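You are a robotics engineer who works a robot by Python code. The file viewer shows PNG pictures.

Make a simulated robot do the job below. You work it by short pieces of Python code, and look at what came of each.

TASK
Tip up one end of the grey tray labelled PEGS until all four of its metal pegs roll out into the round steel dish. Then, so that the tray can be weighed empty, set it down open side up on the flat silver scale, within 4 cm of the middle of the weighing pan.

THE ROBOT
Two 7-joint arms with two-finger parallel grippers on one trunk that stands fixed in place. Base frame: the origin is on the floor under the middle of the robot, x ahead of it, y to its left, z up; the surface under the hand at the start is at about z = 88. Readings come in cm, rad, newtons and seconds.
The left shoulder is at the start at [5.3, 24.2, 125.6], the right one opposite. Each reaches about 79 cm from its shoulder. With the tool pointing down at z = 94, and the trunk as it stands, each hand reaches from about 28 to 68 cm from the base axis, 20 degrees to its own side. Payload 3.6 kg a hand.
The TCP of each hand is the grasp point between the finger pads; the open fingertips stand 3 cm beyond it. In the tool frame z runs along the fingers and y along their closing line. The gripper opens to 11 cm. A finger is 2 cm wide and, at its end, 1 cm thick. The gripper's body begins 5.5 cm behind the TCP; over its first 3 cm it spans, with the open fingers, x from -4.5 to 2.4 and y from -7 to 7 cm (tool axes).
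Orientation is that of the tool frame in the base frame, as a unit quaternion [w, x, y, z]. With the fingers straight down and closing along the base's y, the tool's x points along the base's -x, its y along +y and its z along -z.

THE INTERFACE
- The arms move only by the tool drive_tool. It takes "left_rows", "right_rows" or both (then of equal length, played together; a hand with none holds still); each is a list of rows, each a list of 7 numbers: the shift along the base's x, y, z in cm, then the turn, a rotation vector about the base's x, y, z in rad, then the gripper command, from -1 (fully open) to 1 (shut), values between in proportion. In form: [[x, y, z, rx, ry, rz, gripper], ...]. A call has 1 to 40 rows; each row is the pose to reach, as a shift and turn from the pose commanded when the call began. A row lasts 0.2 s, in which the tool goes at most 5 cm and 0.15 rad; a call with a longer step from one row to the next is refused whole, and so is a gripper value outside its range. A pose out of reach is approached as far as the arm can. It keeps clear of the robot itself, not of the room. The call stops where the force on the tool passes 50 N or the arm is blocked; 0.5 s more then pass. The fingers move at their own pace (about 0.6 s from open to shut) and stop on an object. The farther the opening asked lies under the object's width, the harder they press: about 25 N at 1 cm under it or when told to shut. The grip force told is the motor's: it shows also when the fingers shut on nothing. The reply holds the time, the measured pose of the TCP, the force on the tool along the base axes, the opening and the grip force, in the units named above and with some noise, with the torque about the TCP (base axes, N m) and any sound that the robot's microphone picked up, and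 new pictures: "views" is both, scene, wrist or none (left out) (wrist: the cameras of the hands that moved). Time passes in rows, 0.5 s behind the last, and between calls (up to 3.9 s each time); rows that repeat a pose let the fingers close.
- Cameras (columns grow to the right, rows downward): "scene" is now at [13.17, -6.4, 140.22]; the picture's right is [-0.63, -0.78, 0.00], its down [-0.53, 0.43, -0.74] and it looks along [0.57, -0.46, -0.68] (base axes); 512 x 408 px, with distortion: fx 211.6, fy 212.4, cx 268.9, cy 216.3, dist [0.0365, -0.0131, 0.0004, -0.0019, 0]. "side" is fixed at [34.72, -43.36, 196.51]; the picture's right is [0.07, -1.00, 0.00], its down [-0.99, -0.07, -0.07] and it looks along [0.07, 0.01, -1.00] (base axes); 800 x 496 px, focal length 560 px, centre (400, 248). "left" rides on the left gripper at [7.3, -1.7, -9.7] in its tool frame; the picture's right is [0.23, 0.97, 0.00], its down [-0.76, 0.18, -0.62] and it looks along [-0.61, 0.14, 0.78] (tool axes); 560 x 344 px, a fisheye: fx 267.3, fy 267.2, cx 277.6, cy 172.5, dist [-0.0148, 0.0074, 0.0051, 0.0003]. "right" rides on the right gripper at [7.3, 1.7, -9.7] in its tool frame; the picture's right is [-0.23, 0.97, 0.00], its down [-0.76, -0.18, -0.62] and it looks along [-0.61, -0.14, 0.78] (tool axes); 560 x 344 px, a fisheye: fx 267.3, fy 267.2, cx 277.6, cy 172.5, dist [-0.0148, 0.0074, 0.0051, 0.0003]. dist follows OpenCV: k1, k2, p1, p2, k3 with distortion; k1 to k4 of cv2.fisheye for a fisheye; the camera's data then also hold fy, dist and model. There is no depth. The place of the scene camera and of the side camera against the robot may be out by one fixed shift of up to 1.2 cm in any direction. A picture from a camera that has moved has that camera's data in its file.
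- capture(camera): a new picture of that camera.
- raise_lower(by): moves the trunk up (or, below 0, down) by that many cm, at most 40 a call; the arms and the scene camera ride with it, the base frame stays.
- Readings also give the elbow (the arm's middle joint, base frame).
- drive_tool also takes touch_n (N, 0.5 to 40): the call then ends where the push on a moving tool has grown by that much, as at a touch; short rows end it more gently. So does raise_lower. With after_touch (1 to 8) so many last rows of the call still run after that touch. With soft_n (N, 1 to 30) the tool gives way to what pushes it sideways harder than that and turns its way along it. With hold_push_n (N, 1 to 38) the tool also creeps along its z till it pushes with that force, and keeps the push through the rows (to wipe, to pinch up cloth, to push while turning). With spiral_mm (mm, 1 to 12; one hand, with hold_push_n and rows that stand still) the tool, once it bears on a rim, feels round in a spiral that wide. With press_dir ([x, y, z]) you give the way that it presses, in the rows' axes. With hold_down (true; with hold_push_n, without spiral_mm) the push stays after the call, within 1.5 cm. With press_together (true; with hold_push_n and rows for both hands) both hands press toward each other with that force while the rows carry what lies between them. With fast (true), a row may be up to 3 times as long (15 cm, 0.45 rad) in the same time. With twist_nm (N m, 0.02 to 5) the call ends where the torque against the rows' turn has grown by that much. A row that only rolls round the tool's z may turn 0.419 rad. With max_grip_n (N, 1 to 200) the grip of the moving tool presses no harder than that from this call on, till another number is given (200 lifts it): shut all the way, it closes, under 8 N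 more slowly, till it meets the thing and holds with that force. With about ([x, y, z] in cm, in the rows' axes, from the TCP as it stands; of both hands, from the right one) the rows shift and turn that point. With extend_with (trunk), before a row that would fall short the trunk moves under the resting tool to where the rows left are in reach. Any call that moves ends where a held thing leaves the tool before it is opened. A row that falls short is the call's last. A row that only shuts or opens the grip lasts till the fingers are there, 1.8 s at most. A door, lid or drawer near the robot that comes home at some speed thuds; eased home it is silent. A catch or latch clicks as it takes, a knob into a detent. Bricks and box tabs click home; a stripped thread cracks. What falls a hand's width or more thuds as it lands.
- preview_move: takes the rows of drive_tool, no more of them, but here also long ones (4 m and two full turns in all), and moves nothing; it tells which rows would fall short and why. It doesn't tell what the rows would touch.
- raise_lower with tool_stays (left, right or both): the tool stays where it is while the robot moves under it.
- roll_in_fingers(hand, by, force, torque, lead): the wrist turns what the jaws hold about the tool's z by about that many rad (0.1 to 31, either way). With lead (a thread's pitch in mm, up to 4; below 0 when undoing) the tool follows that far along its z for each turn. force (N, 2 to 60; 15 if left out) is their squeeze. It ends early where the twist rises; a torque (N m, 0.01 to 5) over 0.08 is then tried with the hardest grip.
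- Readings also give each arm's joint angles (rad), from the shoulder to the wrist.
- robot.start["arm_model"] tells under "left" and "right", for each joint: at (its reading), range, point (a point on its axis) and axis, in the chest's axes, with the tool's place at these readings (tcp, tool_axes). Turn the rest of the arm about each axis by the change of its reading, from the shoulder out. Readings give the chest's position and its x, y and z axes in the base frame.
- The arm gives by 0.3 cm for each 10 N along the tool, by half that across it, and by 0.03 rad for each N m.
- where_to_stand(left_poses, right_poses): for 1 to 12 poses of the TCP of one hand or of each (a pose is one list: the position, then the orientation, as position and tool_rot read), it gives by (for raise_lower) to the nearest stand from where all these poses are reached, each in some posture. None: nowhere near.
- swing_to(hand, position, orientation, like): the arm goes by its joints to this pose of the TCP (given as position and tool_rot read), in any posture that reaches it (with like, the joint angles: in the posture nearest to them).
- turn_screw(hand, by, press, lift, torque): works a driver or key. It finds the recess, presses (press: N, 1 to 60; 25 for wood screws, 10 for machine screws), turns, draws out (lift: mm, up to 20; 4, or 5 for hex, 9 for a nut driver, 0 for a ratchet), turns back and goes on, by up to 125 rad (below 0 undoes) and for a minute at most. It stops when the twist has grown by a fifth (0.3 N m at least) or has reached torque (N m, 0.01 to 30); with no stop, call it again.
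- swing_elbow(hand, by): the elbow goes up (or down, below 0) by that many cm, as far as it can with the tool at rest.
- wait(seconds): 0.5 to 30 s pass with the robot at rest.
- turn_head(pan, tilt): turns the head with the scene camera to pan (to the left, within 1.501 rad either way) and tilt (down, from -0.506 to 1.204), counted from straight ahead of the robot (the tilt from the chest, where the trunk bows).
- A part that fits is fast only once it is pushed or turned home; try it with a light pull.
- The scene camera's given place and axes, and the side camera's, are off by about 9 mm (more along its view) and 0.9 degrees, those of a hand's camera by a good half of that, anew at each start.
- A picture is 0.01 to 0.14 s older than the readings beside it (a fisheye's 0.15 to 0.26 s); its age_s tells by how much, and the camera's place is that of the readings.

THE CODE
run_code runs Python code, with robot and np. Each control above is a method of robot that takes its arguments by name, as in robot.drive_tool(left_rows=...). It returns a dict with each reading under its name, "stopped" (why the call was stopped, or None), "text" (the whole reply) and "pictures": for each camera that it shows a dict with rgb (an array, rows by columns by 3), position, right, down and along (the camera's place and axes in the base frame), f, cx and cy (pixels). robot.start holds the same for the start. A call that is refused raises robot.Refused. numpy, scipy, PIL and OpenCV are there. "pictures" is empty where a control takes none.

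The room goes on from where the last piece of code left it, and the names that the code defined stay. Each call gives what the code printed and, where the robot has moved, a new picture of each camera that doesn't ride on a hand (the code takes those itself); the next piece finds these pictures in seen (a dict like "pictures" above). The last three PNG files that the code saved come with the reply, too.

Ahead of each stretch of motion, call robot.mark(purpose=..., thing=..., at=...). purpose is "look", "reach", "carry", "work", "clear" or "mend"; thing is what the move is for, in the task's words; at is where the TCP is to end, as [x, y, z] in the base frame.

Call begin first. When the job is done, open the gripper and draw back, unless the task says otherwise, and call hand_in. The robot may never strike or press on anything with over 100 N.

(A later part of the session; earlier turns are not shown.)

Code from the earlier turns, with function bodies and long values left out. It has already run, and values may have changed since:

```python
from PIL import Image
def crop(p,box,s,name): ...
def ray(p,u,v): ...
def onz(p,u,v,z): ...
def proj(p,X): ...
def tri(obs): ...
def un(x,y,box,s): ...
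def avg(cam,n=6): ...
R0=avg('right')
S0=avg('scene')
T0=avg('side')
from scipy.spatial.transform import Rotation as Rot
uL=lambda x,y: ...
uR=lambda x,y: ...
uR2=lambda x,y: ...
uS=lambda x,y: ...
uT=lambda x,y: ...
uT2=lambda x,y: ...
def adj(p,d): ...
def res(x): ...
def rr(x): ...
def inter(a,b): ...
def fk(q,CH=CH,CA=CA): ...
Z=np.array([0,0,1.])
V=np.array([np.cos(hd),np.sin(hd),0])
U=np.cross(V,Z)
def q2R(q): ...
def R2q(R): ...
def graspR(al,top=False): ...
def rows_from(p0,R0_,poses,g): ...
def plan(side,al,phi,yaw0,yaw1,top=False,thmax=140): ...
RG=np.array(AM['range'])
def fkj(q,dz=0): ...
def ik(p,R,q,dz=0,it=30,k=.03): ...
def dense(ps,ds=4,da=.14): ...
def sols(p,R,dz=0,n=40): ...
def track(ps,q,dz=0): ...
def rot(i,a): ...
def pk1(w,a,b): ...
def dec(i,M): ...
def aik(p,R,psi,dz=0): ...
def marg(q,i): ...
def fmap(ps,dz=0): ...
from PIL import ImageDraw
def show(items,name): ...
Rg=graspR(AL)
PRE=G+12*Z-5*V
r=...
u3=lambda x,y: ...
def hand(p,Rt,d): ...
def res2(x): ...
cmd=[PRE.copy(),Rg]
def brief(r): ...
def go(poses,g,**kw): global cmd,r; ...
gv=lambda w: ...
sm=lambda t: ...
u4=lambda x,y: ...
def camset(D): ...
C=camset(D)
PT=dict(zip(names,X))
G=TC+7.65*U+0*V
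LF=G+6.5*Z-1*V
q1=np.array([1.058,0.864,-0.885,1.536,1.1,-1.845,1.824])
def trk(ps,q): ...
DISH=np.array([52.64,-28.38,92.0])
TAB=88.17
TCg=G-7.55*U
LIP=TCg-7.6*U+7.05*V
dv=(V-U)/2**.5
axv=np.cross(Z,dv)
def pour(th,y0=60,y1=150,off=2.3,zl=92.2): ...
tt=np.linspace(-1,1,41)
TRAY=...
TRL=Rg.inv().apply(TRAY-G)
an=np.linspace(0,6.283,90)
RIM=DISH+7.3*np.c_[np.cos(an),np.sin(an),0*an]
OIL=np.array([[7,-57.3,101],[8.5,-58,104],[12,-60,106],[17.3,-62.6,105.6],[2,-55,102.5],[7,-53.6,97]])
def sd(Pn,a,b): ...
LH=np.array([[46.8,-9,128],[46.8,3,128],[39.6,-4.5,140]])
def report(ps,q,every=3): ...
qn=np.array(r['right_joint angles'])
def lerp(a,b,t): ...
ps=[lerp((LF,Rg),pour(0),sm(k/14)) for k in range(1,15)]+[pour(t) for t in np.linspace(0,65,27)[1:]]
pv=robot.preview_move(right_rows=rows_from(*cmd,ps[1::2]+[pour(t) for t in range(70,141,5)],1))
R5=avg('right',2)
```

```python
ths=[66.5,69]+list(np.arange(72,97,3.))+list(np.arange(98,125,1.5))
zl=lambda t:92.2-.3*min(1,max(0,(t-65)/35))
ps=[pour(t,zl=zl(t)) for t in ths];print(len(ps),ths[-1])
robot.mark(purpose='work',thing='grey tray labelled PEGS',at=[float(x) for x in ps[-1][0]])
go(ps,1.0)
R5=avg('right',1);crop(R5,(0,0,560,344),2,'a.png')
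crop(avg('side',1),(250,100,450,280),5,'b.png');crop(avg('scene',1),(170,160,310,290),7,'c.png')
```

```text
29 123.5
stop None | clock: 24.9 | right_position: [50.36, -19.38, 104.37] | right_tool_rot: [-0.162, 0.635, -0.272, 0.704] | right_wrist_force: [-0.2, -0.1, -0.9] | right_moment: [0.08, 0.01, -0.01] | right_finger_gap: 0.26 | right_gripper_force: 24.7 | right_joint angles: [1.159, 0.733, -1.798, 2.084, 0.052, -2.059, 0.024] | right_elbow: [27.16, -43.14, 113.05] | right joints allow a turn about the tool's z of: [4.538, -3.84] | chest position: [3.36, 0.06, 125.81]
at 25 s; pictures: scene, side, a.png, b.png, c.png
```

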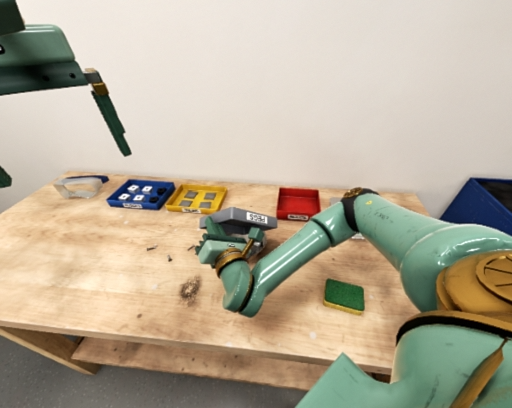

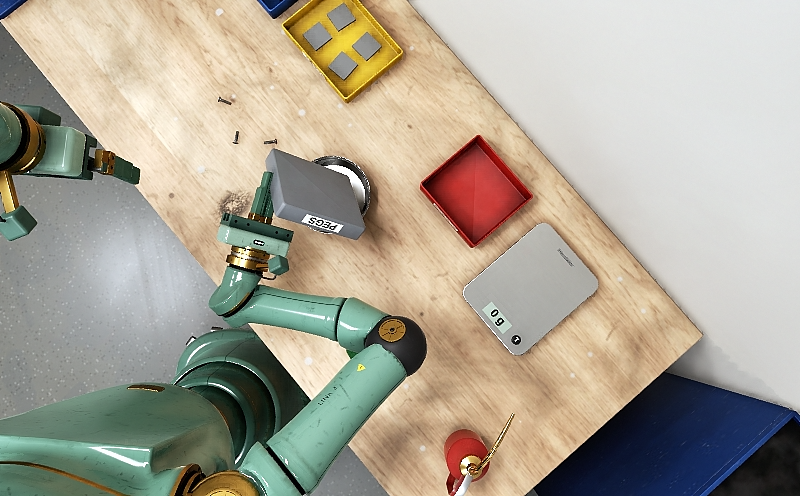

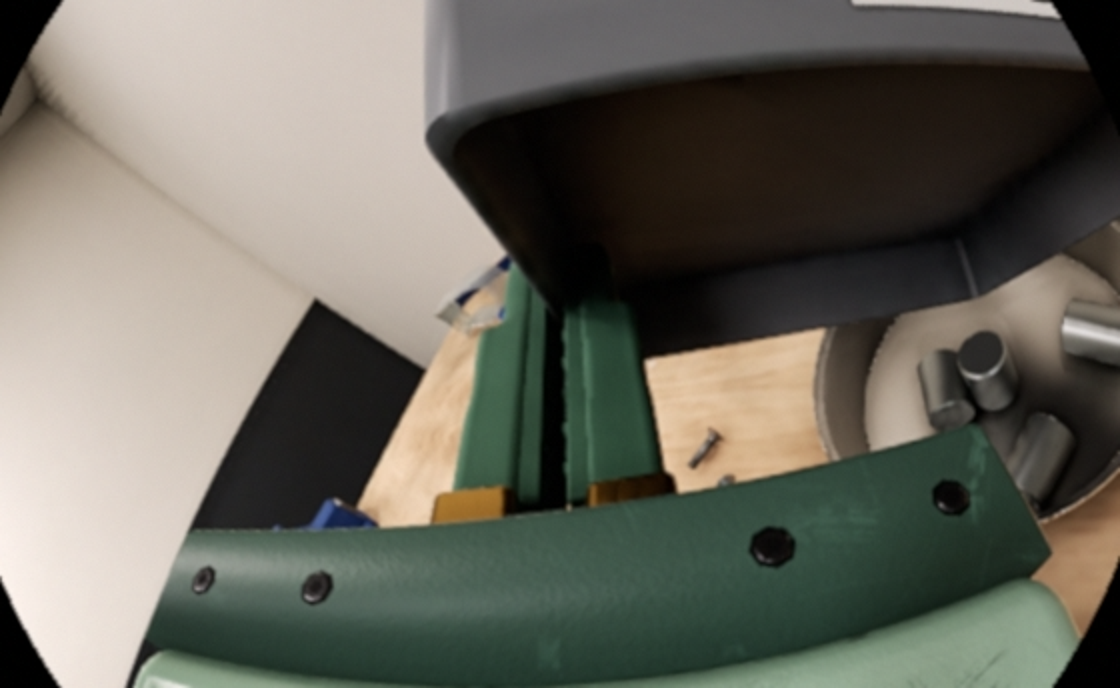

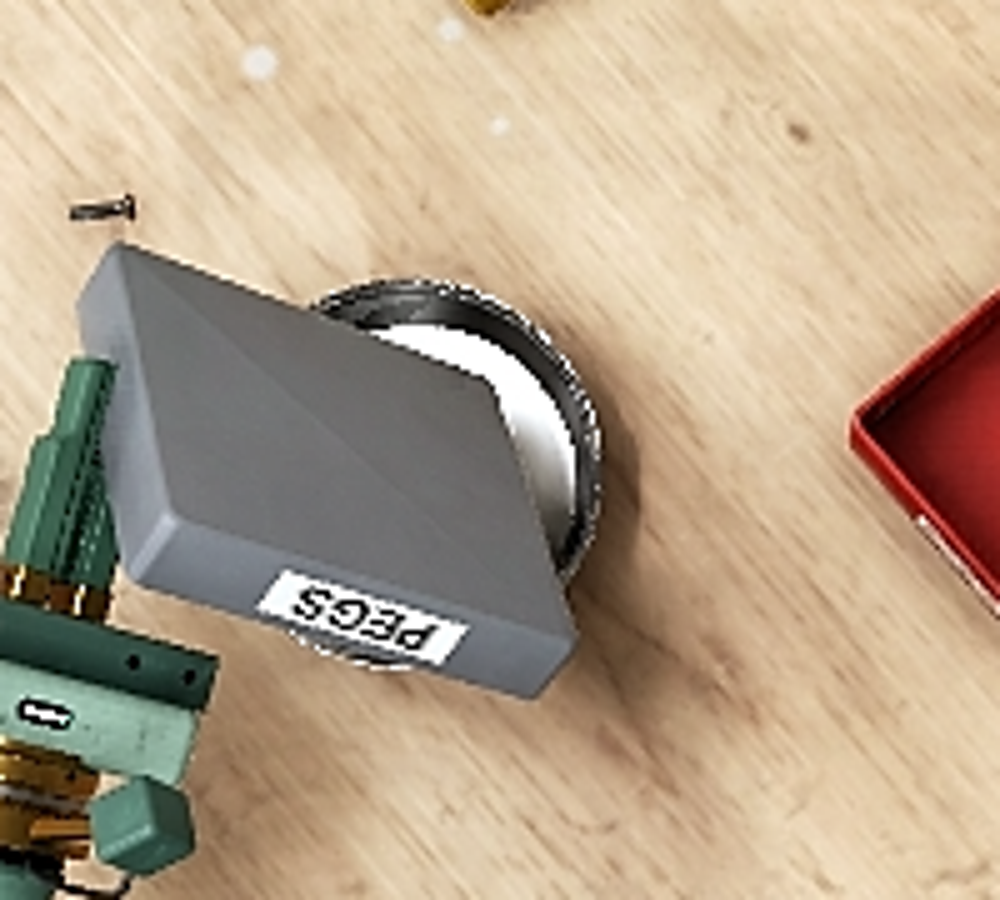

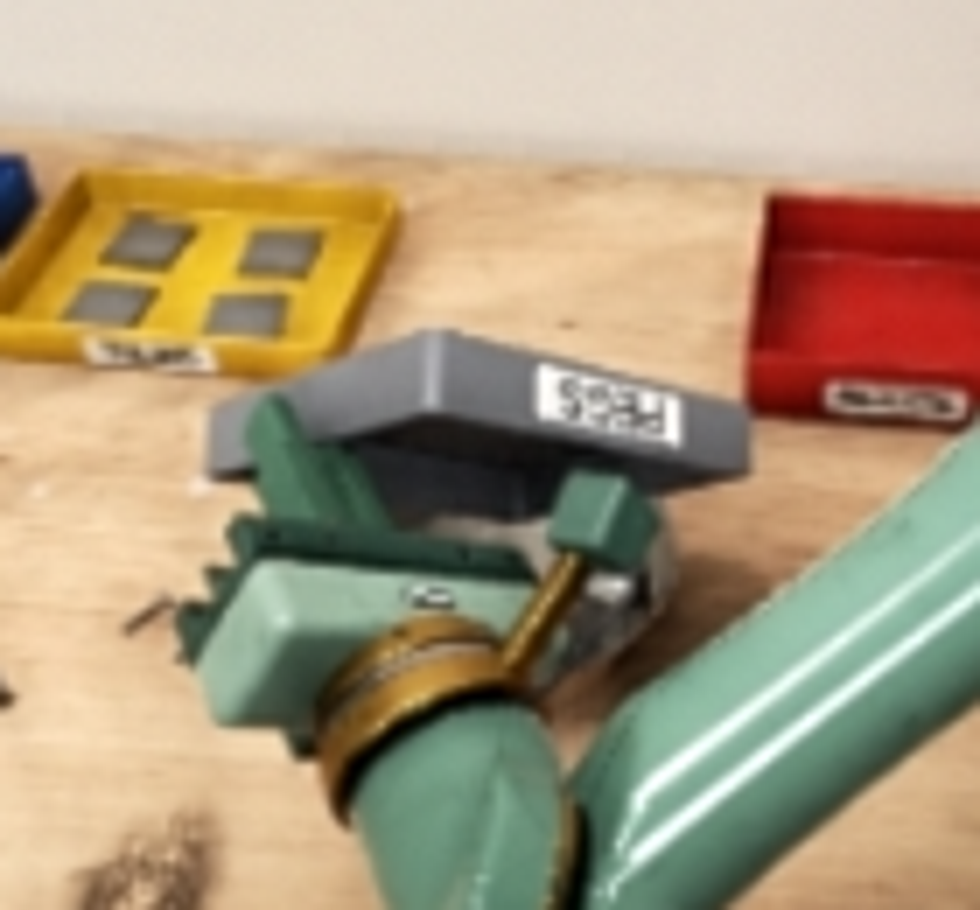

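```python
E={k:[onz(C['T'],*uT2(*uv),89.8) for uv in v] for k,v in {'l':[(760,615),(1020,385)],'f':[(1095,397),(1255,575)],'r':[(1250,655),(985,882)],'n':[(905,872),(750,692)]}.items()}
SC=np.array([inter(E[a],E[b]) for a,b in ['ln','nr','rf','fl']]);SCC=SC.mean(0);print(SC,SCC)
dd=SC[2]+SC[3]-SC[0]-SC[1];print(np.degrees(np.arctan2(dd[1],dd[0])),'tare',(PT['tare']-SCC)@U,(PT['tare']-SCC)@V)
def spheres(q,dz=0):
    p,Rm,pts,J=fkj(q,dz);ax=J[3:].T;W=pts[5];H=W-6.0*ax[5];S=[]
    def cap(a,b,r0,r1,n):
        for t in np.linspace(0,1,n):S.append([*(a+(b-a)*t),r0+(r1-r0)*t])
    cap(pts[1],pts[3],6,5.2,8);cap(pts[3],pts[4],5,4,3);K=W-12*ax[4]
    cap(pts[4],K,3.8,3.5,3);cap(K,H-1.5*ax[5],3.5,3.8,5);cap(H,W+4*ax[6],4.3,3.5,4);cap(W+4*ax[6],W+10*ax[6],3.5,3.8,3)
    return np.array(S)
qn=np.array(r['right_joint angles'])
for cam,c,box,sc,nm in [('side','T',(180,130,480,496),3,'a.png'),('scene','S',(180,160,512,360),4,'b.png')]:
    im=Image.fromarray(seen[cam]['rgb']).crop(box);im=im.resize((im.width*sc,im.height*sc),Image.BICUBIC);dr=ImageDraw.Draw(im)
    for s_ in spheres(qn)[3:]:
        uv=(proj(C[c],s_[:3])[0]-box[:2])*sc;rad=s_[3]*C[c]['f']/((s_[:3]-C[c]['position'])@C[c]['along'])*sc
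        dr.ellipse([*(uv-rad),*(uv+rad)],outline='red')
    for o in OIL:
        uv=(proj(C[c],o)[0]-box[:2])*sc;dr.ellipse([*(uv-4),*(uv+4)],outline='cyan')
    im.save(nm)
def place(yaw,dv_=1.6,du=0):
    Y=Rot.from_rotvec(Z*np.radians(yaw));c=SCC+dv_*V+du*U;p=c+Y.apply(7.55*U);p[2]=G[2]-TAB+89.8
    return p,Y*Rg
OILD=np.array([a+(b-a)*t for a,b in zip(OIL[:3],OIL[1:4]) for t in np.linspace(0,1,4)]+list(OIL[4:]))
def clr(q,dz=0):
    S=spheres(q,dz);return (np.linalg.norm(S[:,None,:3]-OILD,axis=2)-S[:,3:]).min()-.4
for dz in (0,12):
  for yaw in (90,45,0,-15,-30,-45,-60):
    out=[]
    for psi in range(0,151,15):
        s=aik(*place(yaw),np.radians(psi),dz)
        try:
            q=np.r_[[q for q in s[0] if abs(q[1])<1.571][0],s[1],[q for q in s[2] if q[1]<0][0]]
            out.append('%5.1f%s'%(clr(q,dz),' ' if (q>RG[:,0]).all() and (q<RG[:,1]).all() else '*'))
        except Exception: out.append('   -  ')
    print(dz,'%4d'%yaw,' '.join(out))
```

```text
[[ 36.004 -54.123  89.8  ]
 [ 24.5   -65.687  89.8  ]
 [ 39.893 -81.354  89.8  ]
 [ 51.651 -69.328  89.8  ]] [ 38.012 -67.623  89.8  ]
-44.84395222104515 tare 5.364809866463531 -8.569431374801523
0   90    -      -      -      -      -      -      -      -      -      -      -  
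0   45   0.2   -0.4   -0.4    0.2    1.2    2.4    3.6    4.7    5.7*   6.6    7.2 
0    0   3.5    1.8    0.0   -1.6   -1.6    0.1    1.0    1.4    0.7*  -1.2*  -0.5*
0  -15   6.6    4.5    2.6    0.3   -0.5    0.5    2.0    2.8    2.6*   1.5*   0.3*
0  -30   8.2    6.1    3.4    1.7    0.5    1.3    3.3    4.9    5.7*   5.5*   4.8*
0  -45  10.6    7.6    4.4    2.9    1.5    1.8    4.2    6.6    8.5*   9.5*   9.3*
0  -60  12.7    9.1    5.5    4.1    2.7    3.0    5.2    8.2   10.8*  12.7*  12.7*
12   90    -      -      -      -      -      -      -      -      -      -      -  
12   45    -      -      -      -      -      -      -      -      -      -      -  
12    0   4.3    3.1    2.2    1.8    2.2    2.7    2.7    1.9    0.1   -2.3    1.7 
12  -15   6.7    5.6    4.2    3.3    3.1    3.6    3.7    3.2    2.0    0.8   -0.0*
12  -30   8.2    8.2    6.5    5.3    4.8    5.1    5.8    6.1    5.8    5.1    4.4*
12  -45  10.6   10.5    8.8    7.1    6.3    6.7    7.6    8.7    9.5    9.4    9.1*
12  -60  12.7   12.6   10.5    8.4    7.5    8.0    9.5   10.9   12.6   12.7   12.7*
at 25 s; pictures: a.png, b.png
```

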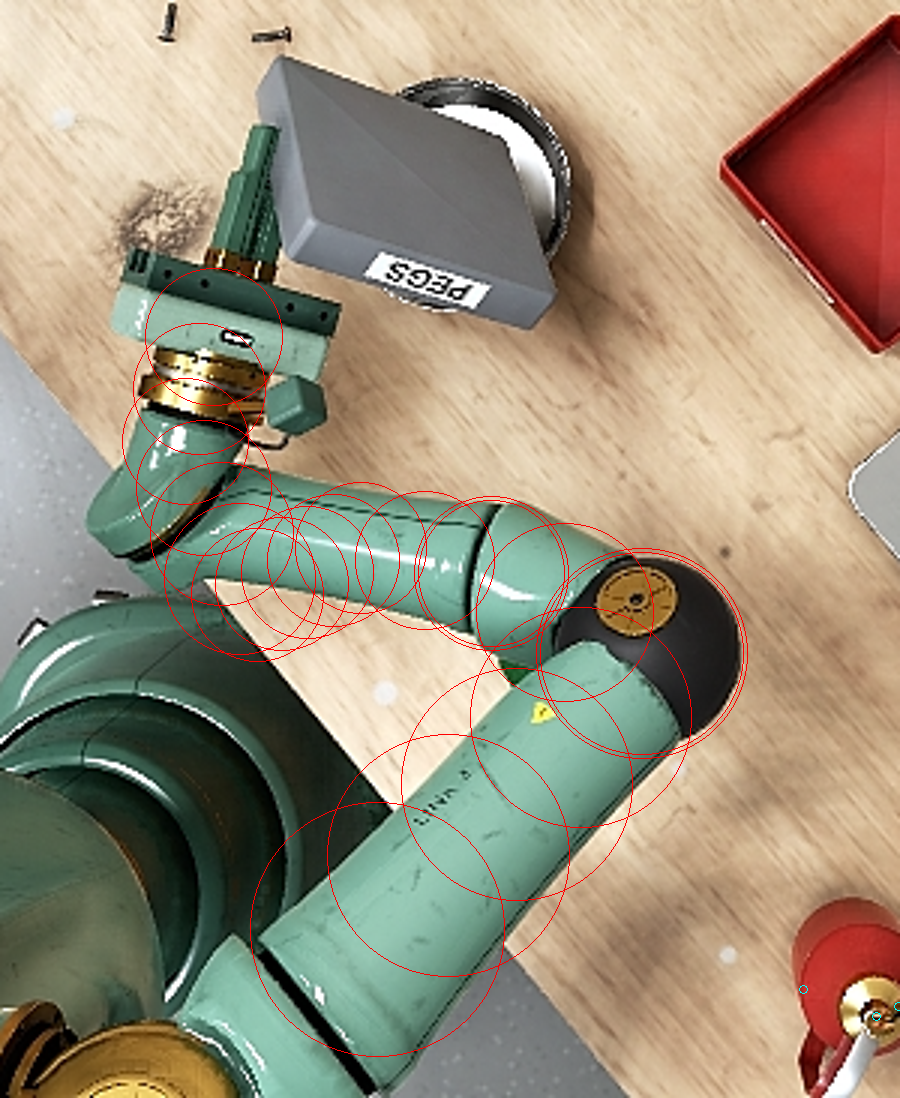

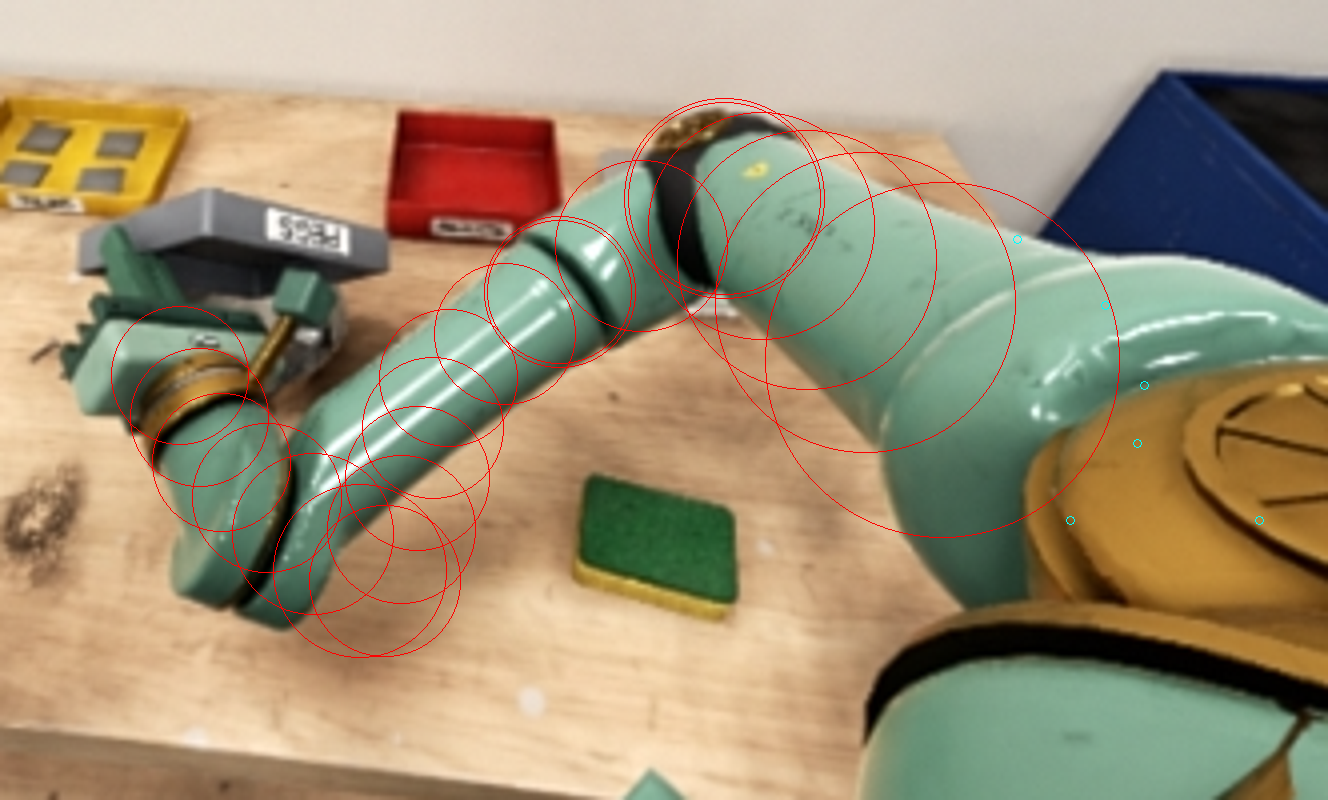

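```python
def spheres(q,dz=0):
    p,Rm,pts,J=fkj(q,dz);ax=J[3:].T;W=pts[5];S=[]
    def cap(a,b,r0,r1,n):
        for t in np.linspace(0,1,n):S.append([*(a+(b-a)*t),r0+(r1-r0)*t])
    cap(pts[1],pts[3],6,5.1,12);cap(pts[3],pts[4],5,3.8,5);cap(pts[4],W,3.6,3.3,10);cap(W,W+4*ax[6],4.7,3.4,3);cap(W+4*ax[6],W+10*ax[6],3.4,3.8,3)
    cap(p+Rm@[0,-5,-8],p+Rm@[0,5,-8],3.3,3.3,4);cap(p+Rm@[8,1.9,-10.7],p+Rm@[6,1.5,-13],2.3,1.5,2)
    return np.array(S)
print('        ',list(range(0,151,15)))
for dz in (0,8,15):
  for yaw in (30,15,0,-15,-30,-45,-60):
    out=[]
    for psi in range(0,151,15):
        s=aik(*place(yaw),np.radians(psi),dz)
        try:
            q=np.r_[[q for q in s[0] if abs(q[1])<1.571][0],s[1],[q for q in s[2] if q[1]<0][0]]
            out.append('%5.1f%s'%(clr(q,dz),' ' if (q>RG[:,0]).all() and (q<RG[:,1]).all() else '*'))
        except Exception: out.append('   -  ')
    print('%2d'%dz,'%4d'%yaw,' '.join(out))
from scipy.interpolate import PchipInterpolator as PC
def path(yaw,n=36,h=3):
    pe,Re=place(yaw);k=[0,.25,.5,.75,1]
    th=PC(k,[123.5,85,42,10,0]);ya=PC(k,[60+90*123.5/135,112,68,18+yaw*.6,yaw])
    po=PC(k,np.array([cmd[0],[56,-29,110],[55,-47,110],[43,-65,104],pe+h*Z]))
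    ts=np.linspace(0,1,n+1)[1:];ts=.5*ts+.5*sm(ts)
    return [(po(t),Rot.from_rotvec(Z*np.radians(ya(t)))*Rot.from_rotvec(axv*np.radians(th(t)))*Rg) for t in ts]
for yaw in (0,-20,-45):
    ps=path(yaw)+[place(yaw)];Q=report(ps,qn,4);print(yaw,np.round([clr(q) for q in Q[18:]],1))
```

```text
[0, 15, 30, 45, 60, 75, 90, 105, 120, 135, 150]
 0   30  -0.9   -2.5   -2.9   -2.3   -0.4    2.0    3.3    4.6    5.6    6.4*   7.1*
 0   15   0.0   -1.5   -2.8   -2.7   -1.3    0.8    2.1    3.4    4.3*   5.1    5.2*
 0    0   1.6    0.4   -0.9   -1.7   -1.6   -0.1    1.2    2.4    3.4*   3.6*   3.6*
 0  -15   4.3    3.1    2.0    0.5   -0.4    0.6    1.9    3.0    4.2*   4.4*   4.4*
 0  -30   7.0    6.0    3.4    1.9    0.7    1.4    3.4    4.8    6.2*   7.1*   7.1*
 0  -45   7.4    7.4    4.5    3.0    1.7    2.0    4.4    6.7    7.4*   7.4*   7.4*
 0  -60   9.0    9.0    5.6    4.2    2.8    3.0    5.4    8.3    9.0*   9.0*   9.0*
 8   30   1.1    0.7    0.9    1.4    2.3    3.2    4.2    5.1    5.9*   6.5*   7.0 
 8   15   0.6   -0.2   -0.5   -0.1    0.8    1.8    3.0    3.9    4.7    5.2*   5.2*
 8    0   1.9    1.0    0.3    0.0    0.4    1.2    2.1    3.1    3.6    3.6    3.6*
 8  -15   4.4    3.6    2.7    2.1    1.9    2.2    2.9    3.8    4.4    4.4    4.4*
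 8  -30   7.0    6.6    5.6    4.3    3.4    3.9    4.7    5.7    6.8    7.0*   7.0*
 8  -45   7.4    7.4    7.4    5.8    4.7    5.2    6.6    7.4    7.4    7.4*   7.4*
 8  -60   9.0    9.0    9.0    7.2    5.9    6.3    8.2    9.0    9.0    9.0    9.0*
15   30    -      -      -      -      -      -      -      -      -      -      -  
15   15   2.4    2.1    2.1    2.3    2.7    3.3    3.8    4.3    4.8*   5.2    5.2 
15    0   2.7    2.1    1.7    1.7    1.9    2.4    3.0    3.6    3.6    3.6    3.6*
15  -15   4.4    4.2    3.6    3.2    3.2    3.4    3.9    4.4    4.4    4.4    4.4 
15  -30   7.0    7.0    6.4    5.9    5.5    5.5    6.0    6.6    7.0    7.0    7.0 
15  -45   7.4    7.4    7.4    7.4    7.4    7.4    7.4    7.4    7.4    7.4    7.4 
15  -60   9.0    9.0    9.0    9.0    9.0    9.0    9.0    9.0    9.0    9.0    9.0 
0 [ 51. -20. 105.] [ 1.2  0.7 -1.8  2.1  0.1 -2.   0. ] elb [ 27. -43. 113.] wr [ 32. -16. 105.] oil 23.1 rim 2.9 low 91.9 LH 25
4 [ 54. -22. 107.] [ 1.2  0.8 -1.5  2.1  0.4 -2.1 -0. ] elb [ 27. -43. 114.] wr [ 36. -16. 111.] oil 23.5 rim 3.0 low 92.9 LH 21
8 [ 56. -27. 110.] [ 1.2  0.8 -1.3  2.   0.9 -2.2  0.1] elb [ 28. -43. 115.] wr [ 41. -18. 118.] oil 23.8 rim 3.1 low 93.9 LH 15
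12 [ 56. -34. 110.] [ 1.2  0.8 -1.   1.9  1.3 -2.3  0.3] elb [ 26. -45. 116.] wr [ 45. -24. 123.] oil 22.3 rim 2.5 low 93.8 LH 16
16 [ 55. -44. 110.] [ 1.1  1.  -0.8  1.7  1.5 -2.1  0.4] elb [ 23. -49. 118.] wr [ 48. -37. 126.] oil 19.3 rim 3.9 low 95.9 LH 29
20 [ 51. -55. 108.] [ 1.   1.2 -0.7  1.6  1.5 -1.8  0.6] elb [ 16. -53. 120.] wr [ 44. -50. 125.] oil 15.8 rim 9.1 low 98.1 LH 41
24 [ 44. -64. 104.] [ 0.6  1.6 -0.7  1.6  1.5 -1.1  0.9] elb [  7. -55. 127.] wr [ 35. -58. 120.] oil 19.3 rim 16.2 low 97.8 LH 51
28 [ 39. -70. 101.] [ 0.5  1.8 -0.9  1.6  1.3 -0.7  1.1] elb [  5. -55. 130.] wr [ 30. -62. 116.] oil 15.6 rim 20.3 low 96.3 LH 57
32 [ 36. -73.  98.] [ 0.5  1.8 -1.1  1.5  1.1 -0.5  1.3] elb [  5. -55. 130.] wr [ 27. -65. 113.] oil 11.5 rim 23.8 low 94.3 LH 61
36 [ 34. -74.  93.] [ 0.5  1.7 -1.2  1.4  0.9 -0.4  1.4] elb [  6. -55. 127.] wr [ 25. -66. 108.] oil 7.4 rim 25.3 low 89.8 LH 64
36 [ 34. -74.  93.] [ 0.5  1.7 -1.2  1.4  0.9 -0.4  1.4] elb [  6. -55. 127.] wr [ 25. -66. 108.] oil 7.4 rim 25.3 low 89.8 LH 64
0 [12.2 11.2 10.3 10.4 11.9 13.9 14.6 13.2 12.  11.  10.1  9.4  8.9  7.9  6.9  6.1  5.4  4.9  3.6]
0 [ 51. -20. 105.] [ 1.2  0.7 -1.8  2.1  0.1 -2.   0. ] elb [ 27. -43. 113.] wr [ 32. -16. 105.] oil 23.1 rim 2.9 low 91.9 LH 25
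4 [ 54. -22. 107.] [ 1.2  0.8 -1.5  2.1  0.4 -2.1 -0. ] elb [ 27. -43. 114.] wr [ 36. -16. 111.] oil 23.5 rim 3.0 low 92.9 LH 21
8 [ 56. -27. 110.] [ 1.2  0.8 -1.3  2.   0.9 -2.2  0.1] elb [ 28. -43. 115.] wr [ 41. -18. 118.] oil 23.8 rim 3.1 low 93.9 LH 15
12 [ 56. -34. 110.] [ 1.2  0.8 -1.   1.9  1.3 -2.3  0.3] elb [ 26. -45. 116.] wr [ 45. -25. 123.] oil 22.2 rim 2.5 low 93.8 LH 16
16 [ 55. -44. 110.] [ 1.1  1.  -0.8  1.7  1.5 -2.1  0.4] elb [ 23. -49. 118.] wr [ 48. -38. 126.] oil 19.2 rim 3.9 low 95.9 LH 29
20 [ 51. -55. 108.] [ 1.   1.2 -0.7  1.5  1.5 -1.8  0.7] elb [ 17. -53. 119.] wr [ 45. -50. 125.] oil 16.0 rim 9.7 low 98.1 LH 41
24 [ 44. -64. 104.] [ 0.6  1.6 -0.7  1.6  1.4 -1.3  1.2] elb [  8. -55. 125.] wr [ 37. -57. 120.] oil 18.7 rim 15.4 low 97.8 LH 49
28 [ 38. -69. 101.] [ 0.5  1.7 -0.9  1.6  1.2 -1.   1.5] elb [  6. -55. 128.] wr [ 32. -59. 116.] oil 16.5 rim 19.7 low 96.3 LH 54
32 [ 34. -71.  98.] [ 0.5  1.8 -1.   1.6  1.1 -0.9  1.8] elb [  6. -55. 129.] wr [ 29. -61. 113.] oil 12.8 rim 23.4 low 94.3 LH 57
36 [ 32. -72.  93.] [ 0.5  1.7 -1.1  1.6  0.9 -0.8  2. ] elb [  6. -55. 127.] wr [ 27. -61. 108.] oil 8.8 rim 24.8 low 89.8 LH 59
36 [ 32. -72.  93.] [ 0.5  1.7 -1.1  1.6  0.9 -0.8  2. ] elb [  6. -55. 127.] wr [ 27. -61. 108.] oil 8.8 rim 24.8 low 89.8 LH 59
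-20 [12.4 11.3 10.5 10.3 11.2 12.8 13.8 14.4 14.  13.1 11.9 10.8  9.9  9.2  8.6  7.7  6.9  6.2  5. ]
0 [ 51. -20. 105.] [ 1.2  0.7 -1.8  2.1  0.1 -2.   0. ] elb [ 27. -43. 113.] wr [ 32. -16. 105.] oil 23.1 rim 2.9 low 91.9 LH 25
4 [ 54. -22. 107.] [ 1.2  0.8 -1.5  2.1  0.4 -2.1 -0. ] elb [ 27. -43. 114.] wr [ 36. -16. 111.] oil 23.5 rim 3.0 low 92.9 LH 21
8 [ 56. -27. 110.] [ 1.2  0.8 -1.3  2.   0.9 -2.2  0.1] elb [ 28. -43. 115.] wr [ 41. -18. 118.] oil 23.8 rim 3.1 low 93.9 LH 15
12 [ 56. -34. 110.] [ 1.2  0.8 -1.   1.9  1.3 -2.3  0.2] elb [ 26. -45. 116.] wr [ 45. -25. 123.] oil 22.2 rim 2.5 low 93.8 LH 17
16 [ 55. -44. 110.] [ 1.1  1.  -0.8  1.7  1.5 -2.1  0.4] elb [ 23. -49. 118.] wr [ 48. -38. 126.] oil 19.2 rim 3.9 low 95.9 LH 29
20 [ 51. -56. 108.] [ 1.   1.2 -0.7  1.5  1.5 -1.9  0.8] elb [ 17. -52. 119.] wr [ 45. -49. 125.] oil 16.2 rim 10.3 low 98.1 LH 41
24 [ 44. -65. 104.] [ 0.7  1.5 -0.7  1.6  1.4 -1.5  1.5] elb [ 10. -55. 123.] wr [ 39. -55. 120.] oil 17.4 rim 15.8 low 97.8 LH 48
28 [ 38. -67. 101.] [ 0.6  1.6 -0.8  1.7  1.3 -1.5  2. ] elb [  8. -55. 125.] wr [ 35. -56. 116.] oil 17.1 rim 20.8 low 96.3 LH 50
32 [ 34. -69.  98.] [ 0.5  1.6 -0.9  1.7  1.2 -1.4  2.3] elb [  7. -55. 126.] wr [ 33. -57. 113.] oil 15.0 rim 24.9 low 94.3 LH 52
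36 [ 32. -69.  93.] [ 0.5  1.6 -1.   1.6  1.2 -1.4  2.4] elb [  8. -55. 124.] wr [ 32. -57. 108.] oil 11.9 rim 26.4 low 89.8 LH 54
36 [ 32. -69.  93.] [ 0.5  1.6 -1.   1.6  1.2 -1.4  2.4] elb [  8. -55. 124.] wr [ 32. -57. 108.] oil 11.9 rim 26.4 low 89.8 LH 54
-45 [12.5 11.5 10.7 10.3 10.6 11.4 12.2 12.6 12.8 12.8 11.5 10.4  9.3  8.4  7.7  7.1  6.5  6.1  7.4]
at 25 s; pictures: none, as the robot has not moved
```

```python
place.__defaults__=(1.7,-.4)
ps=path(0,34,5)
print(max((b[1]*a[1].inv()).magnitude() for a,b in zip([cmd]+ps,ps)))
Q,_=trk(ps+[place(0)],qn);print(np.round([clr(q) for q in Q[14:]],1),Q[-1])
pv=robot.preview_move(right_rows=rows_from(*cmd,ps+[place(0)],1));print(pv['text'])
if 'every row' in pv['text']:
    robot.mark(purpose='carry',thing='grey tray labelled PEGS',at=[float(x) for x in place(0)[0]])
    go(ps,1.0)
    qn=np.array(r['right_joint angles']);Q,_=trk(dense([tuple(cmd),place(0)],1),qn);print(np.round([clr(q) for q in Q],1))
R6=avg('right',2);crop(R6,(0,0,560,344),2,'a.png')
crop(avg('side',2),(280,140,640,496),3,'b.png')
```

```text
0.1740839582300796
[14.5 13.7 13.  12.2 11.  10.2 10.6 12.6 14.4 14.  12.7 11.5 10.5  9.7  9.1  8.5  8.1  7.4  6.8  6.3  3.9] [ 0.506  1.687 -1.194  1.428  0.94  -0.379  1.42 ]
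every row is in reach
Traceback (most recent call last):
  File "code22", line 9, in <module>
    go(ps,1.0)
    ~~^^^^^^^^
  File "code12", line 8, in go
    r=robot.drive_tool(right_rows=rows_from(cmd[0],cmd[1],poses,g),**kw)
Refused: row 13 steps farther than a row can; nothing moved
at 25 s; pictures: scene, side
```

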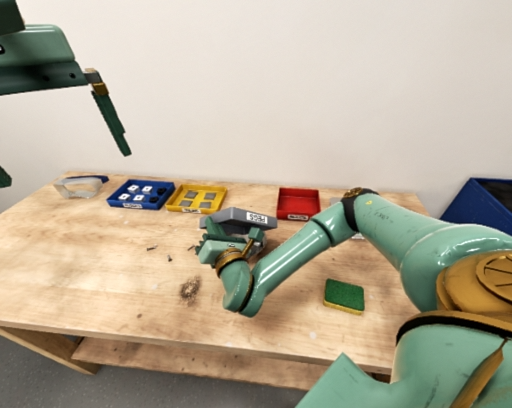

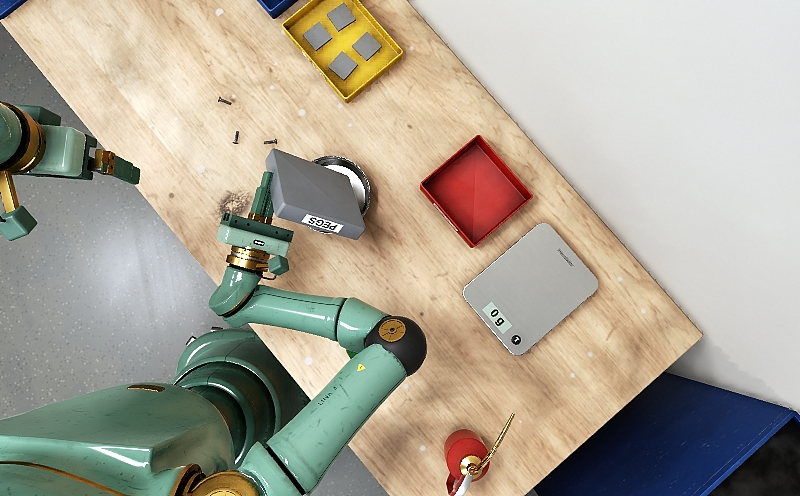

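```python
fine=[tuple(cmd)]+path(0,600,5)
w=np.array([np.hypot((b[1]*a[1].inv()).magnitude()/.15,np.linalg.norm(b[0]-a[0])/6) for a,b in zip(fine,fine[1:])]);cs=np.r_[0,np.cumsum(w)]
sp=np.minimum(1,np.minimum(np.arange(1,41)/3.5,np.arange(40,0,-1)/6));tg=np.cumsum(sp)/sp.sum()*cs[-1]
ps=[fine[min(600,int(np.searchsorted(cs,t-1e-9)))] for t in tg]
print(max((b[1]*a[1].inv()).magnitude() for a,b in zip([cmd]+ps,ps)),max(np.linalg.norm(b[0]-a[0]) for a,b in zip([cmd]+ps,ps)))
robot.mark(purpose='carry',thing='grey tray labelled PEGS',at=[float(x) for x in place(0)[0]])
go(ps,1.0)
qn=np.array(r['right_joint angles']);Q,_=trk(dense([tuple(cmd),place(0)],1),qn);print(np.round([clr(q) for q in Q],1))
R6=avg('right',2);crop(R6,(0,0,560,344),2,'a.png')
crop(avg('side',2),(280,140,640,496),3,'b.png')
```

```text
0.1029688030684951 2.589393522401551
stop None | clock: 33.6 | right_position: [34.11, -73.91, 98.51] | right_tool_rot: [0.317, 0.356, 0.869, -0.132] | right_wrist_force: [-0.8, -0.1, -0.8] | right_moment: [-0.07, 0.07, -0.01] | right_finger_gap: 0.26 | right_gripper_force: 24.2 | right_joint angles: [0.562, 1.801, -1.169, 1.527, 1.129, -0.449, 1.281] | right_elbow: [4.78, -54.92, 130.09] | right joints allow a turn about the tool's z of: [1.745, -6.283] | chest position: [3.29, -0.07, 125.63]
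[6.3 5.7 5.1 4.6 4.2 3.8]
at 34 s; pictures: scene, side, a.png, b.png
```

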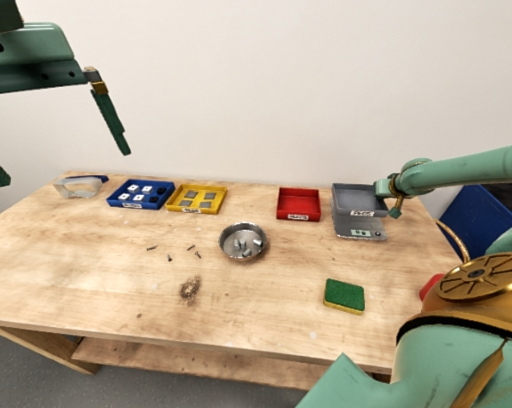

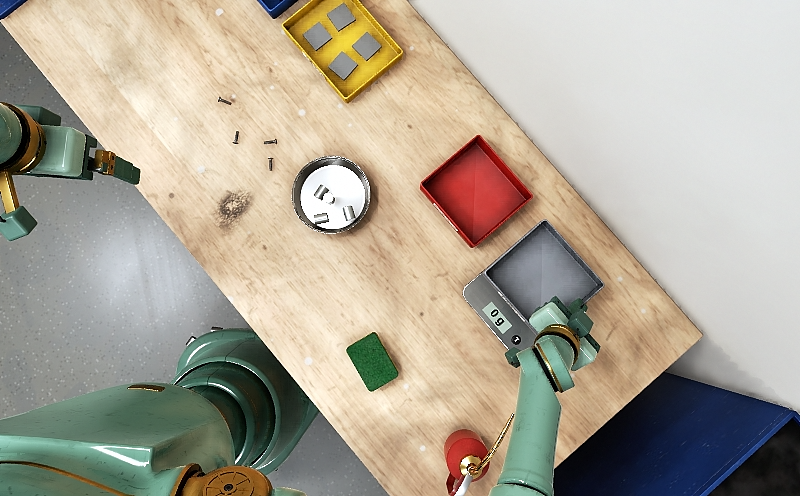

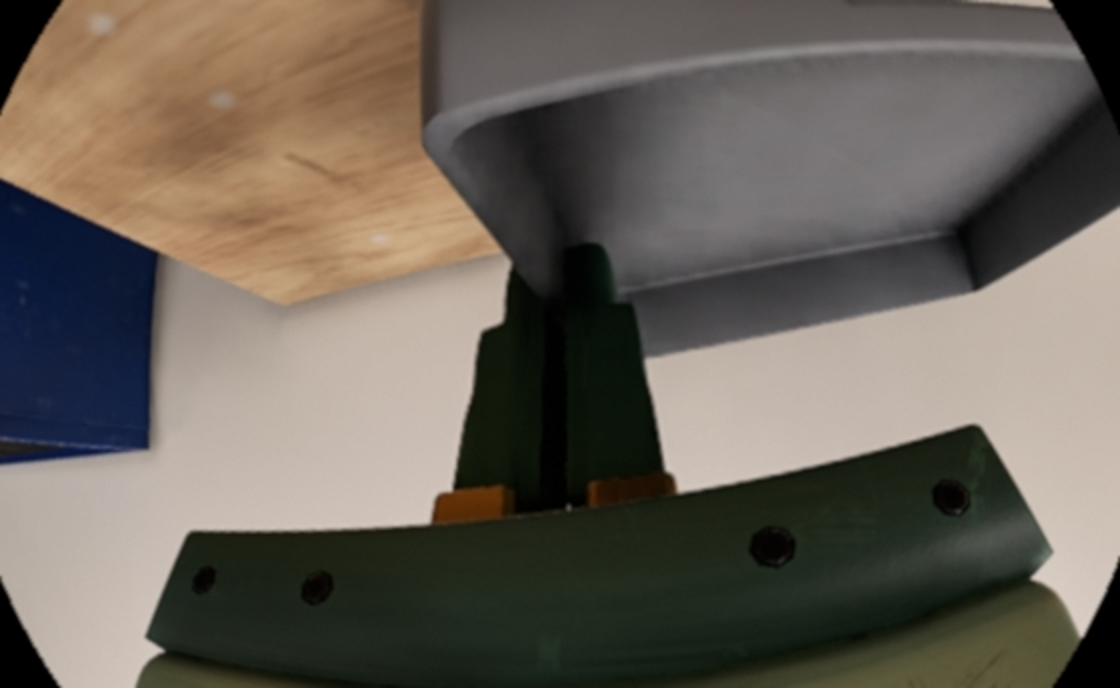

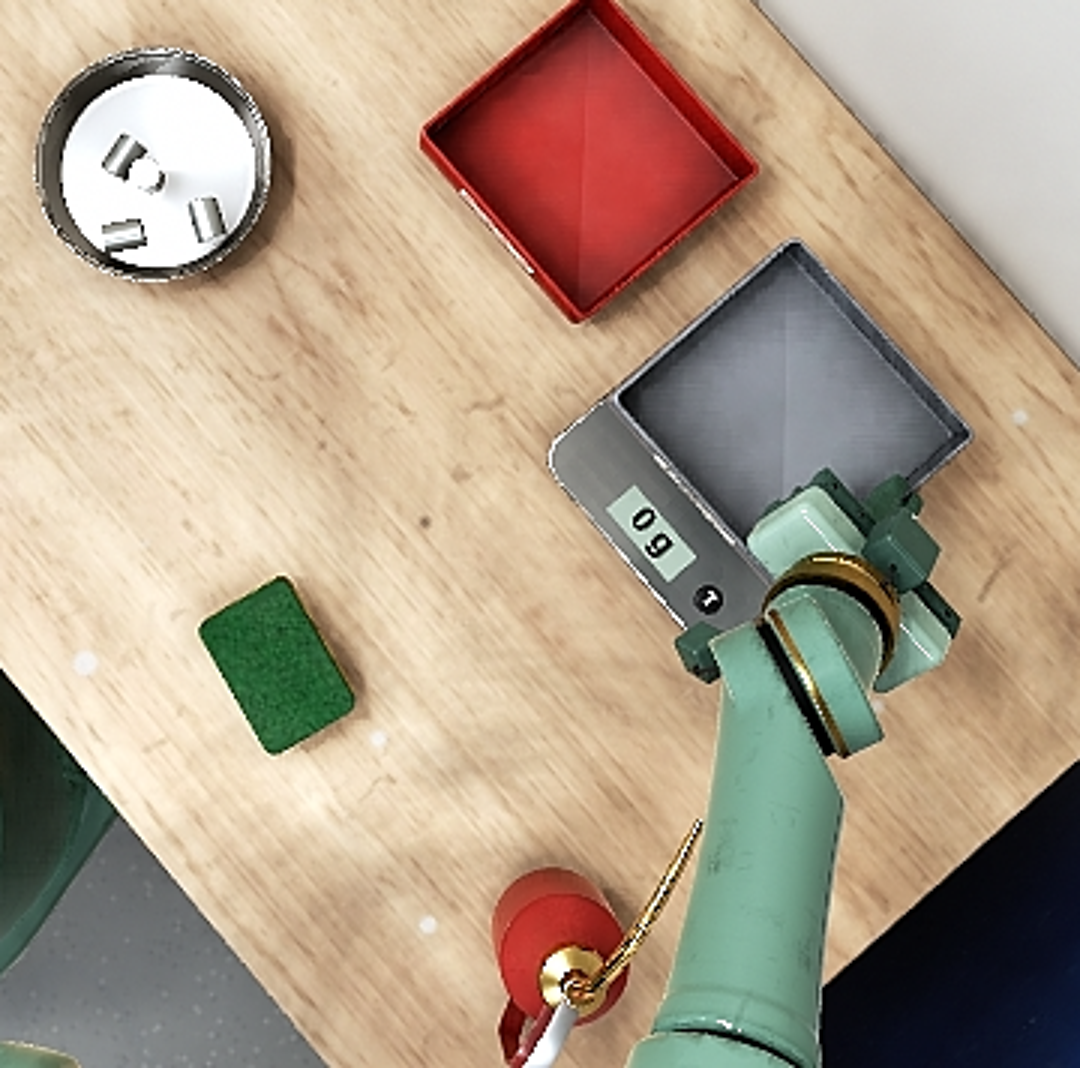

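```python
ub=lambda x,y:un(x,y,(280,140),3)
cc=(onz(C['T'],*ub(614,398),97.5)+onz(C['T'],*ub(975,435),97.5))/2;print('offset',(cc-SCC)@U,(cc-SCC)@V)
pe=place(0,1.5,-.2)[0];a=cmd[0].copy()
zs=[4.6,4.1,3.6,3.1,2.6,2.1,1.6,1.2,.9,.7,.5,.35,.2,.05,-.1,-.25,-.4,-.55,-.7]
ps=[(np.r_[(pe+(a-pe)*max(0,(z-1)/4))[:2],pe[2]+z],Rg) for z in zs]
robot.mark(purpose='carry',thing='grey tray labelled PEGS',at=[float(x) for x in pe])
go(ps,1.0,touch_n=3);print(pe)
R6=avg('right',2);crop(R6,(0,0,560,344),2,'a.png')
crop(avg('side',2),(440,200,640,440),4,'b.png');crop(avg('scene',2),(310,160,470,280),6,'c.png')
```

```text
offset -0.7330319341762299 1.6537157694267663
stop stopped in row 15 (right hand): the force on the tool changed by as much as was asked; the commanded pose now lies on the row's line, as far along as the tool got | clock: 37.1 | right_position: [33.86, -73.8, 93.63] | right_tool_rot: [0.316, 0.356, 0.87, -0.129] | right_wrist_force: [0.0, 0.1, -1.4] | right_moment: [0.04, 0.05, 0.01] | right_finger_gap: 0.26 | right_gripper_force: 25.1 | right_joint angles: [0.572, 1.7, -1.258, 1.452, 0.923, -0.384, 1.438] | right_elbow: [5.42, -55.47, 127.13] | right joints allow a turn about the tool's z of: [1.571, -6.283] | chest position: [3.29, -0.05, 125.63] | stopped in row 15 (right hand): the force on the tool changed by as much as was asked; the commanded pose now lies on the row's line, as far along as the tool got
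[ 33.919 -73.91   93.48 ]
at 37 s; pictures: scene, side, a.png, b.png, c.png
```

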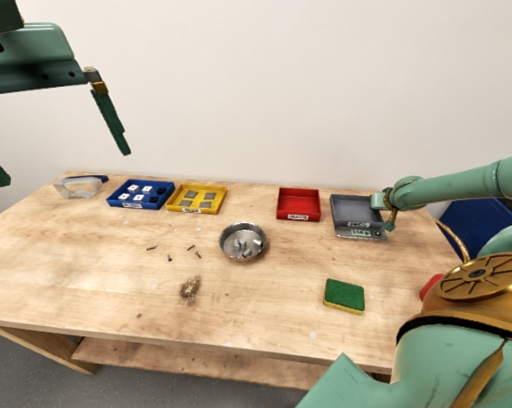

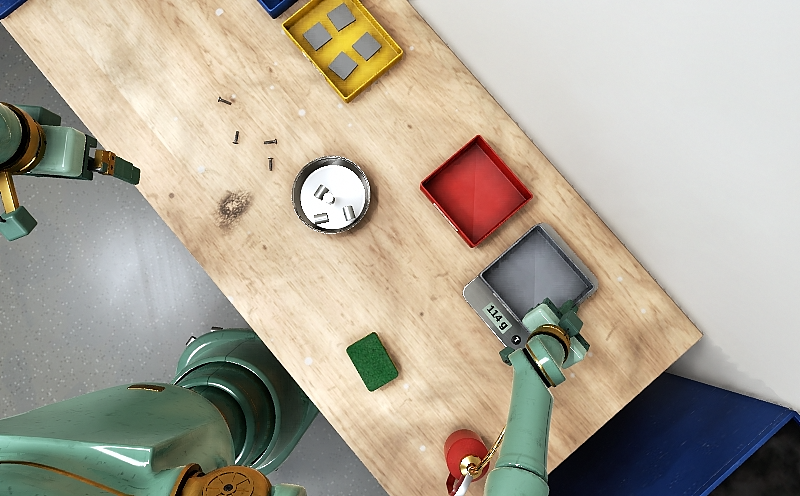

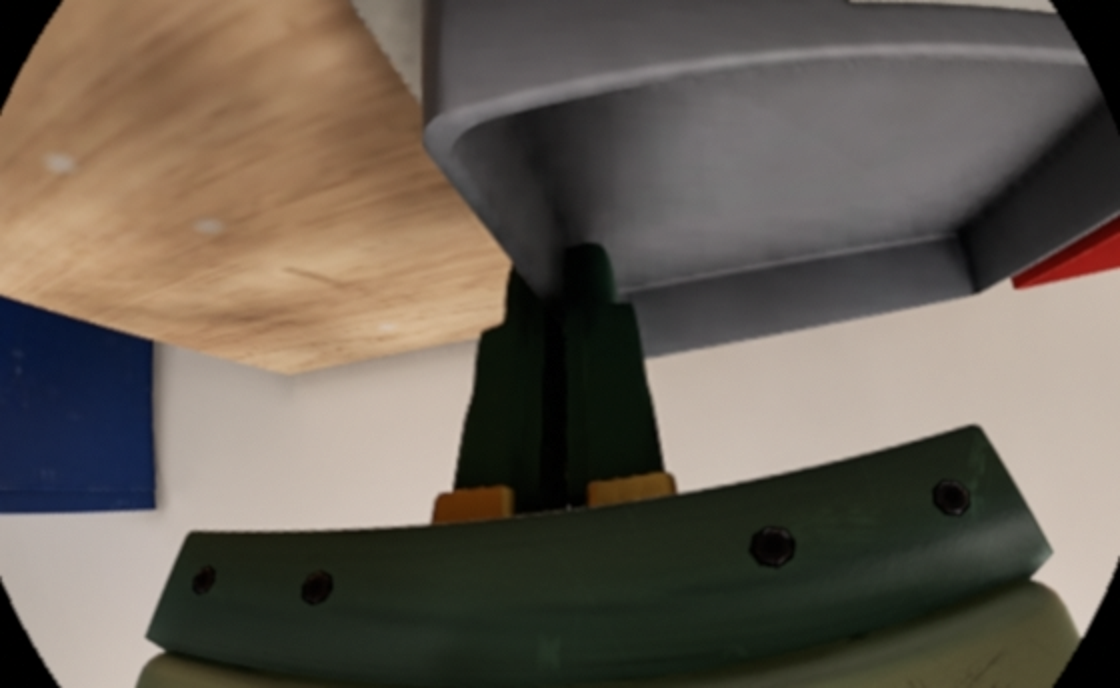

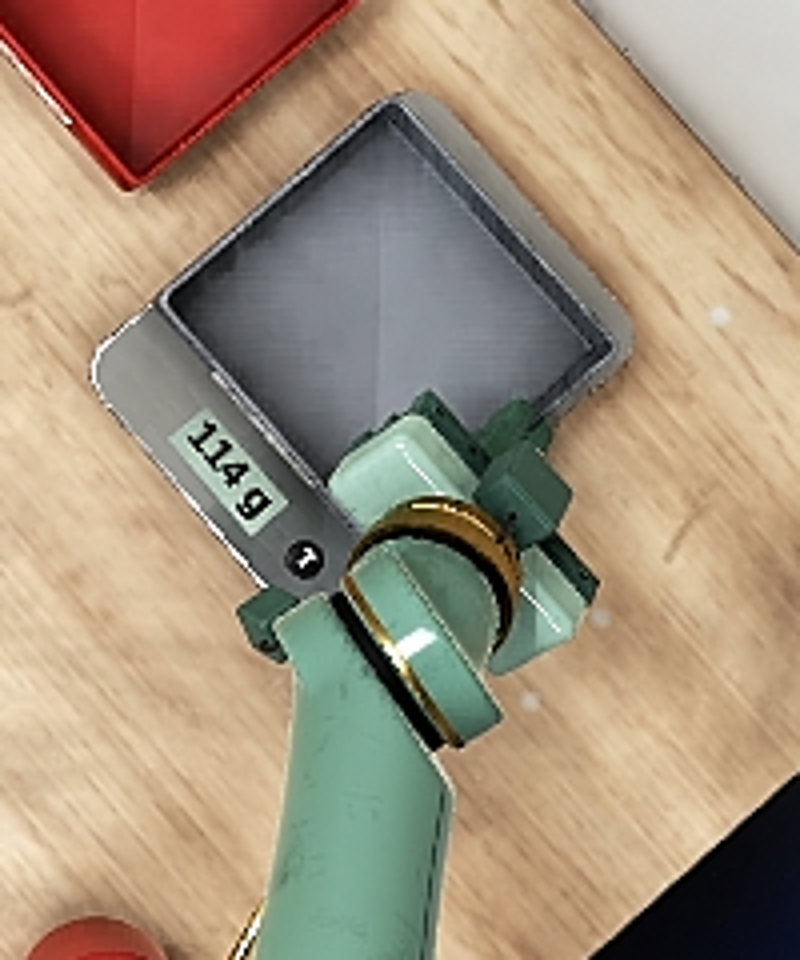

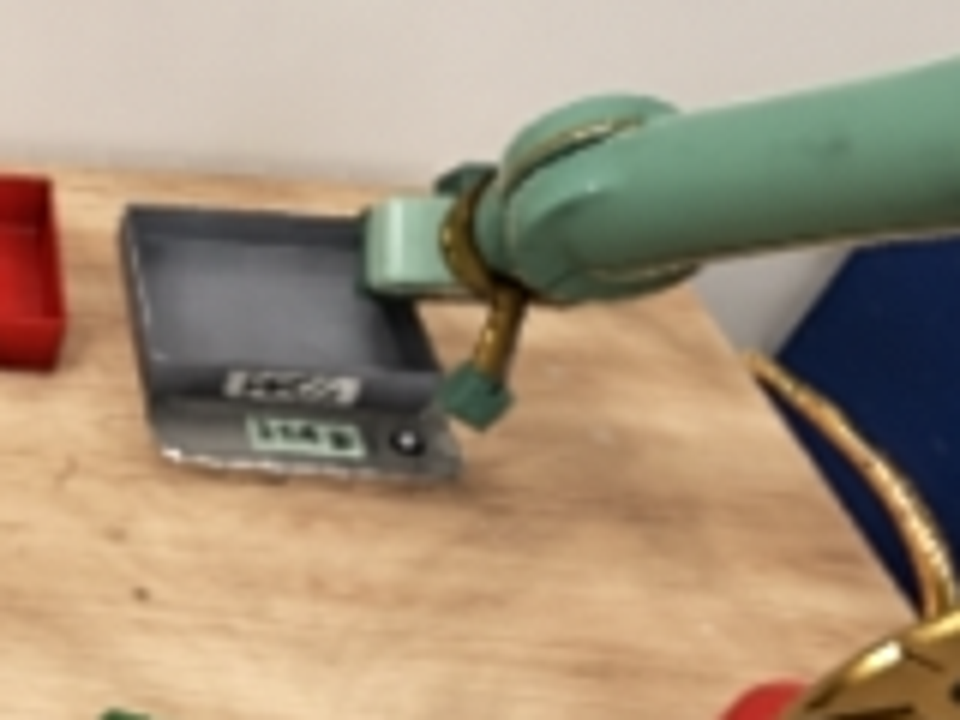

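```python
a=cmd[0].copy();Rc=cmd[1]
ps=[(a,Rc)]+[(a+16*Z*sm(k/8)+np.array([1,5,0])*sm(k/8)**2,Rc) for k in range(1,9)]
g=[gv(3.5),gv(5),gv(7),gv(9)]+[-1]*5
Q,_=trk(ps,np.array(r['right_joint angles']));print(np.round([clr(q) for q in Q],1))
pv=robot.preview_move(right_rows=rows_from(*cmd,ps,g));print(pv['text'])
if 'every row' in pv['text']:
    robot.mark(purpose='clear',thing='grey tray labelled PEGS',at=[float(x) for x in ps[-1][0]])
    go(ps,g)
T9=avg('side',3);crop(T9,(280,130,620,370),4,'a.png');crop(avg('scene',3),(130,150,420,330),5,'b.png')
Image.fromarray(np.clip(np.abs(T9['rgb'].astype(int)-T0['rgb'])*2,0,255).astype(np.uint8)).save('c.png')
```

```text
[ 3.6  3.8  4.6  6.2  6.2  6.7  8.1  9.4 10. ]
every row is in reach
stop None | clock: 39.7 | right_position: [34.85, -68.91, 109.77] | right_tool_rot: [0.315, 0.358, 0.869, -0.13] | right_wrist_force: [0.8, 0.9, 0.0] | right_moment: [0.0, 0.02, 0.0] | right_finger_gap: 11.0 | right_gripper_force: 0.0 | right_joint angles: [0.546, 2.051, -0.953, 1.806, 1.396, -0.677, 1.279] | right_elbow: [1.45, -52.77, 137.26] | right joints allow a turn about the tool's z of: [1.745, -6.283] | chest position: [3.29, -0.06, 125.63]
at 40 s; pictures: scene, side, a.png, b.png, c.png
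```

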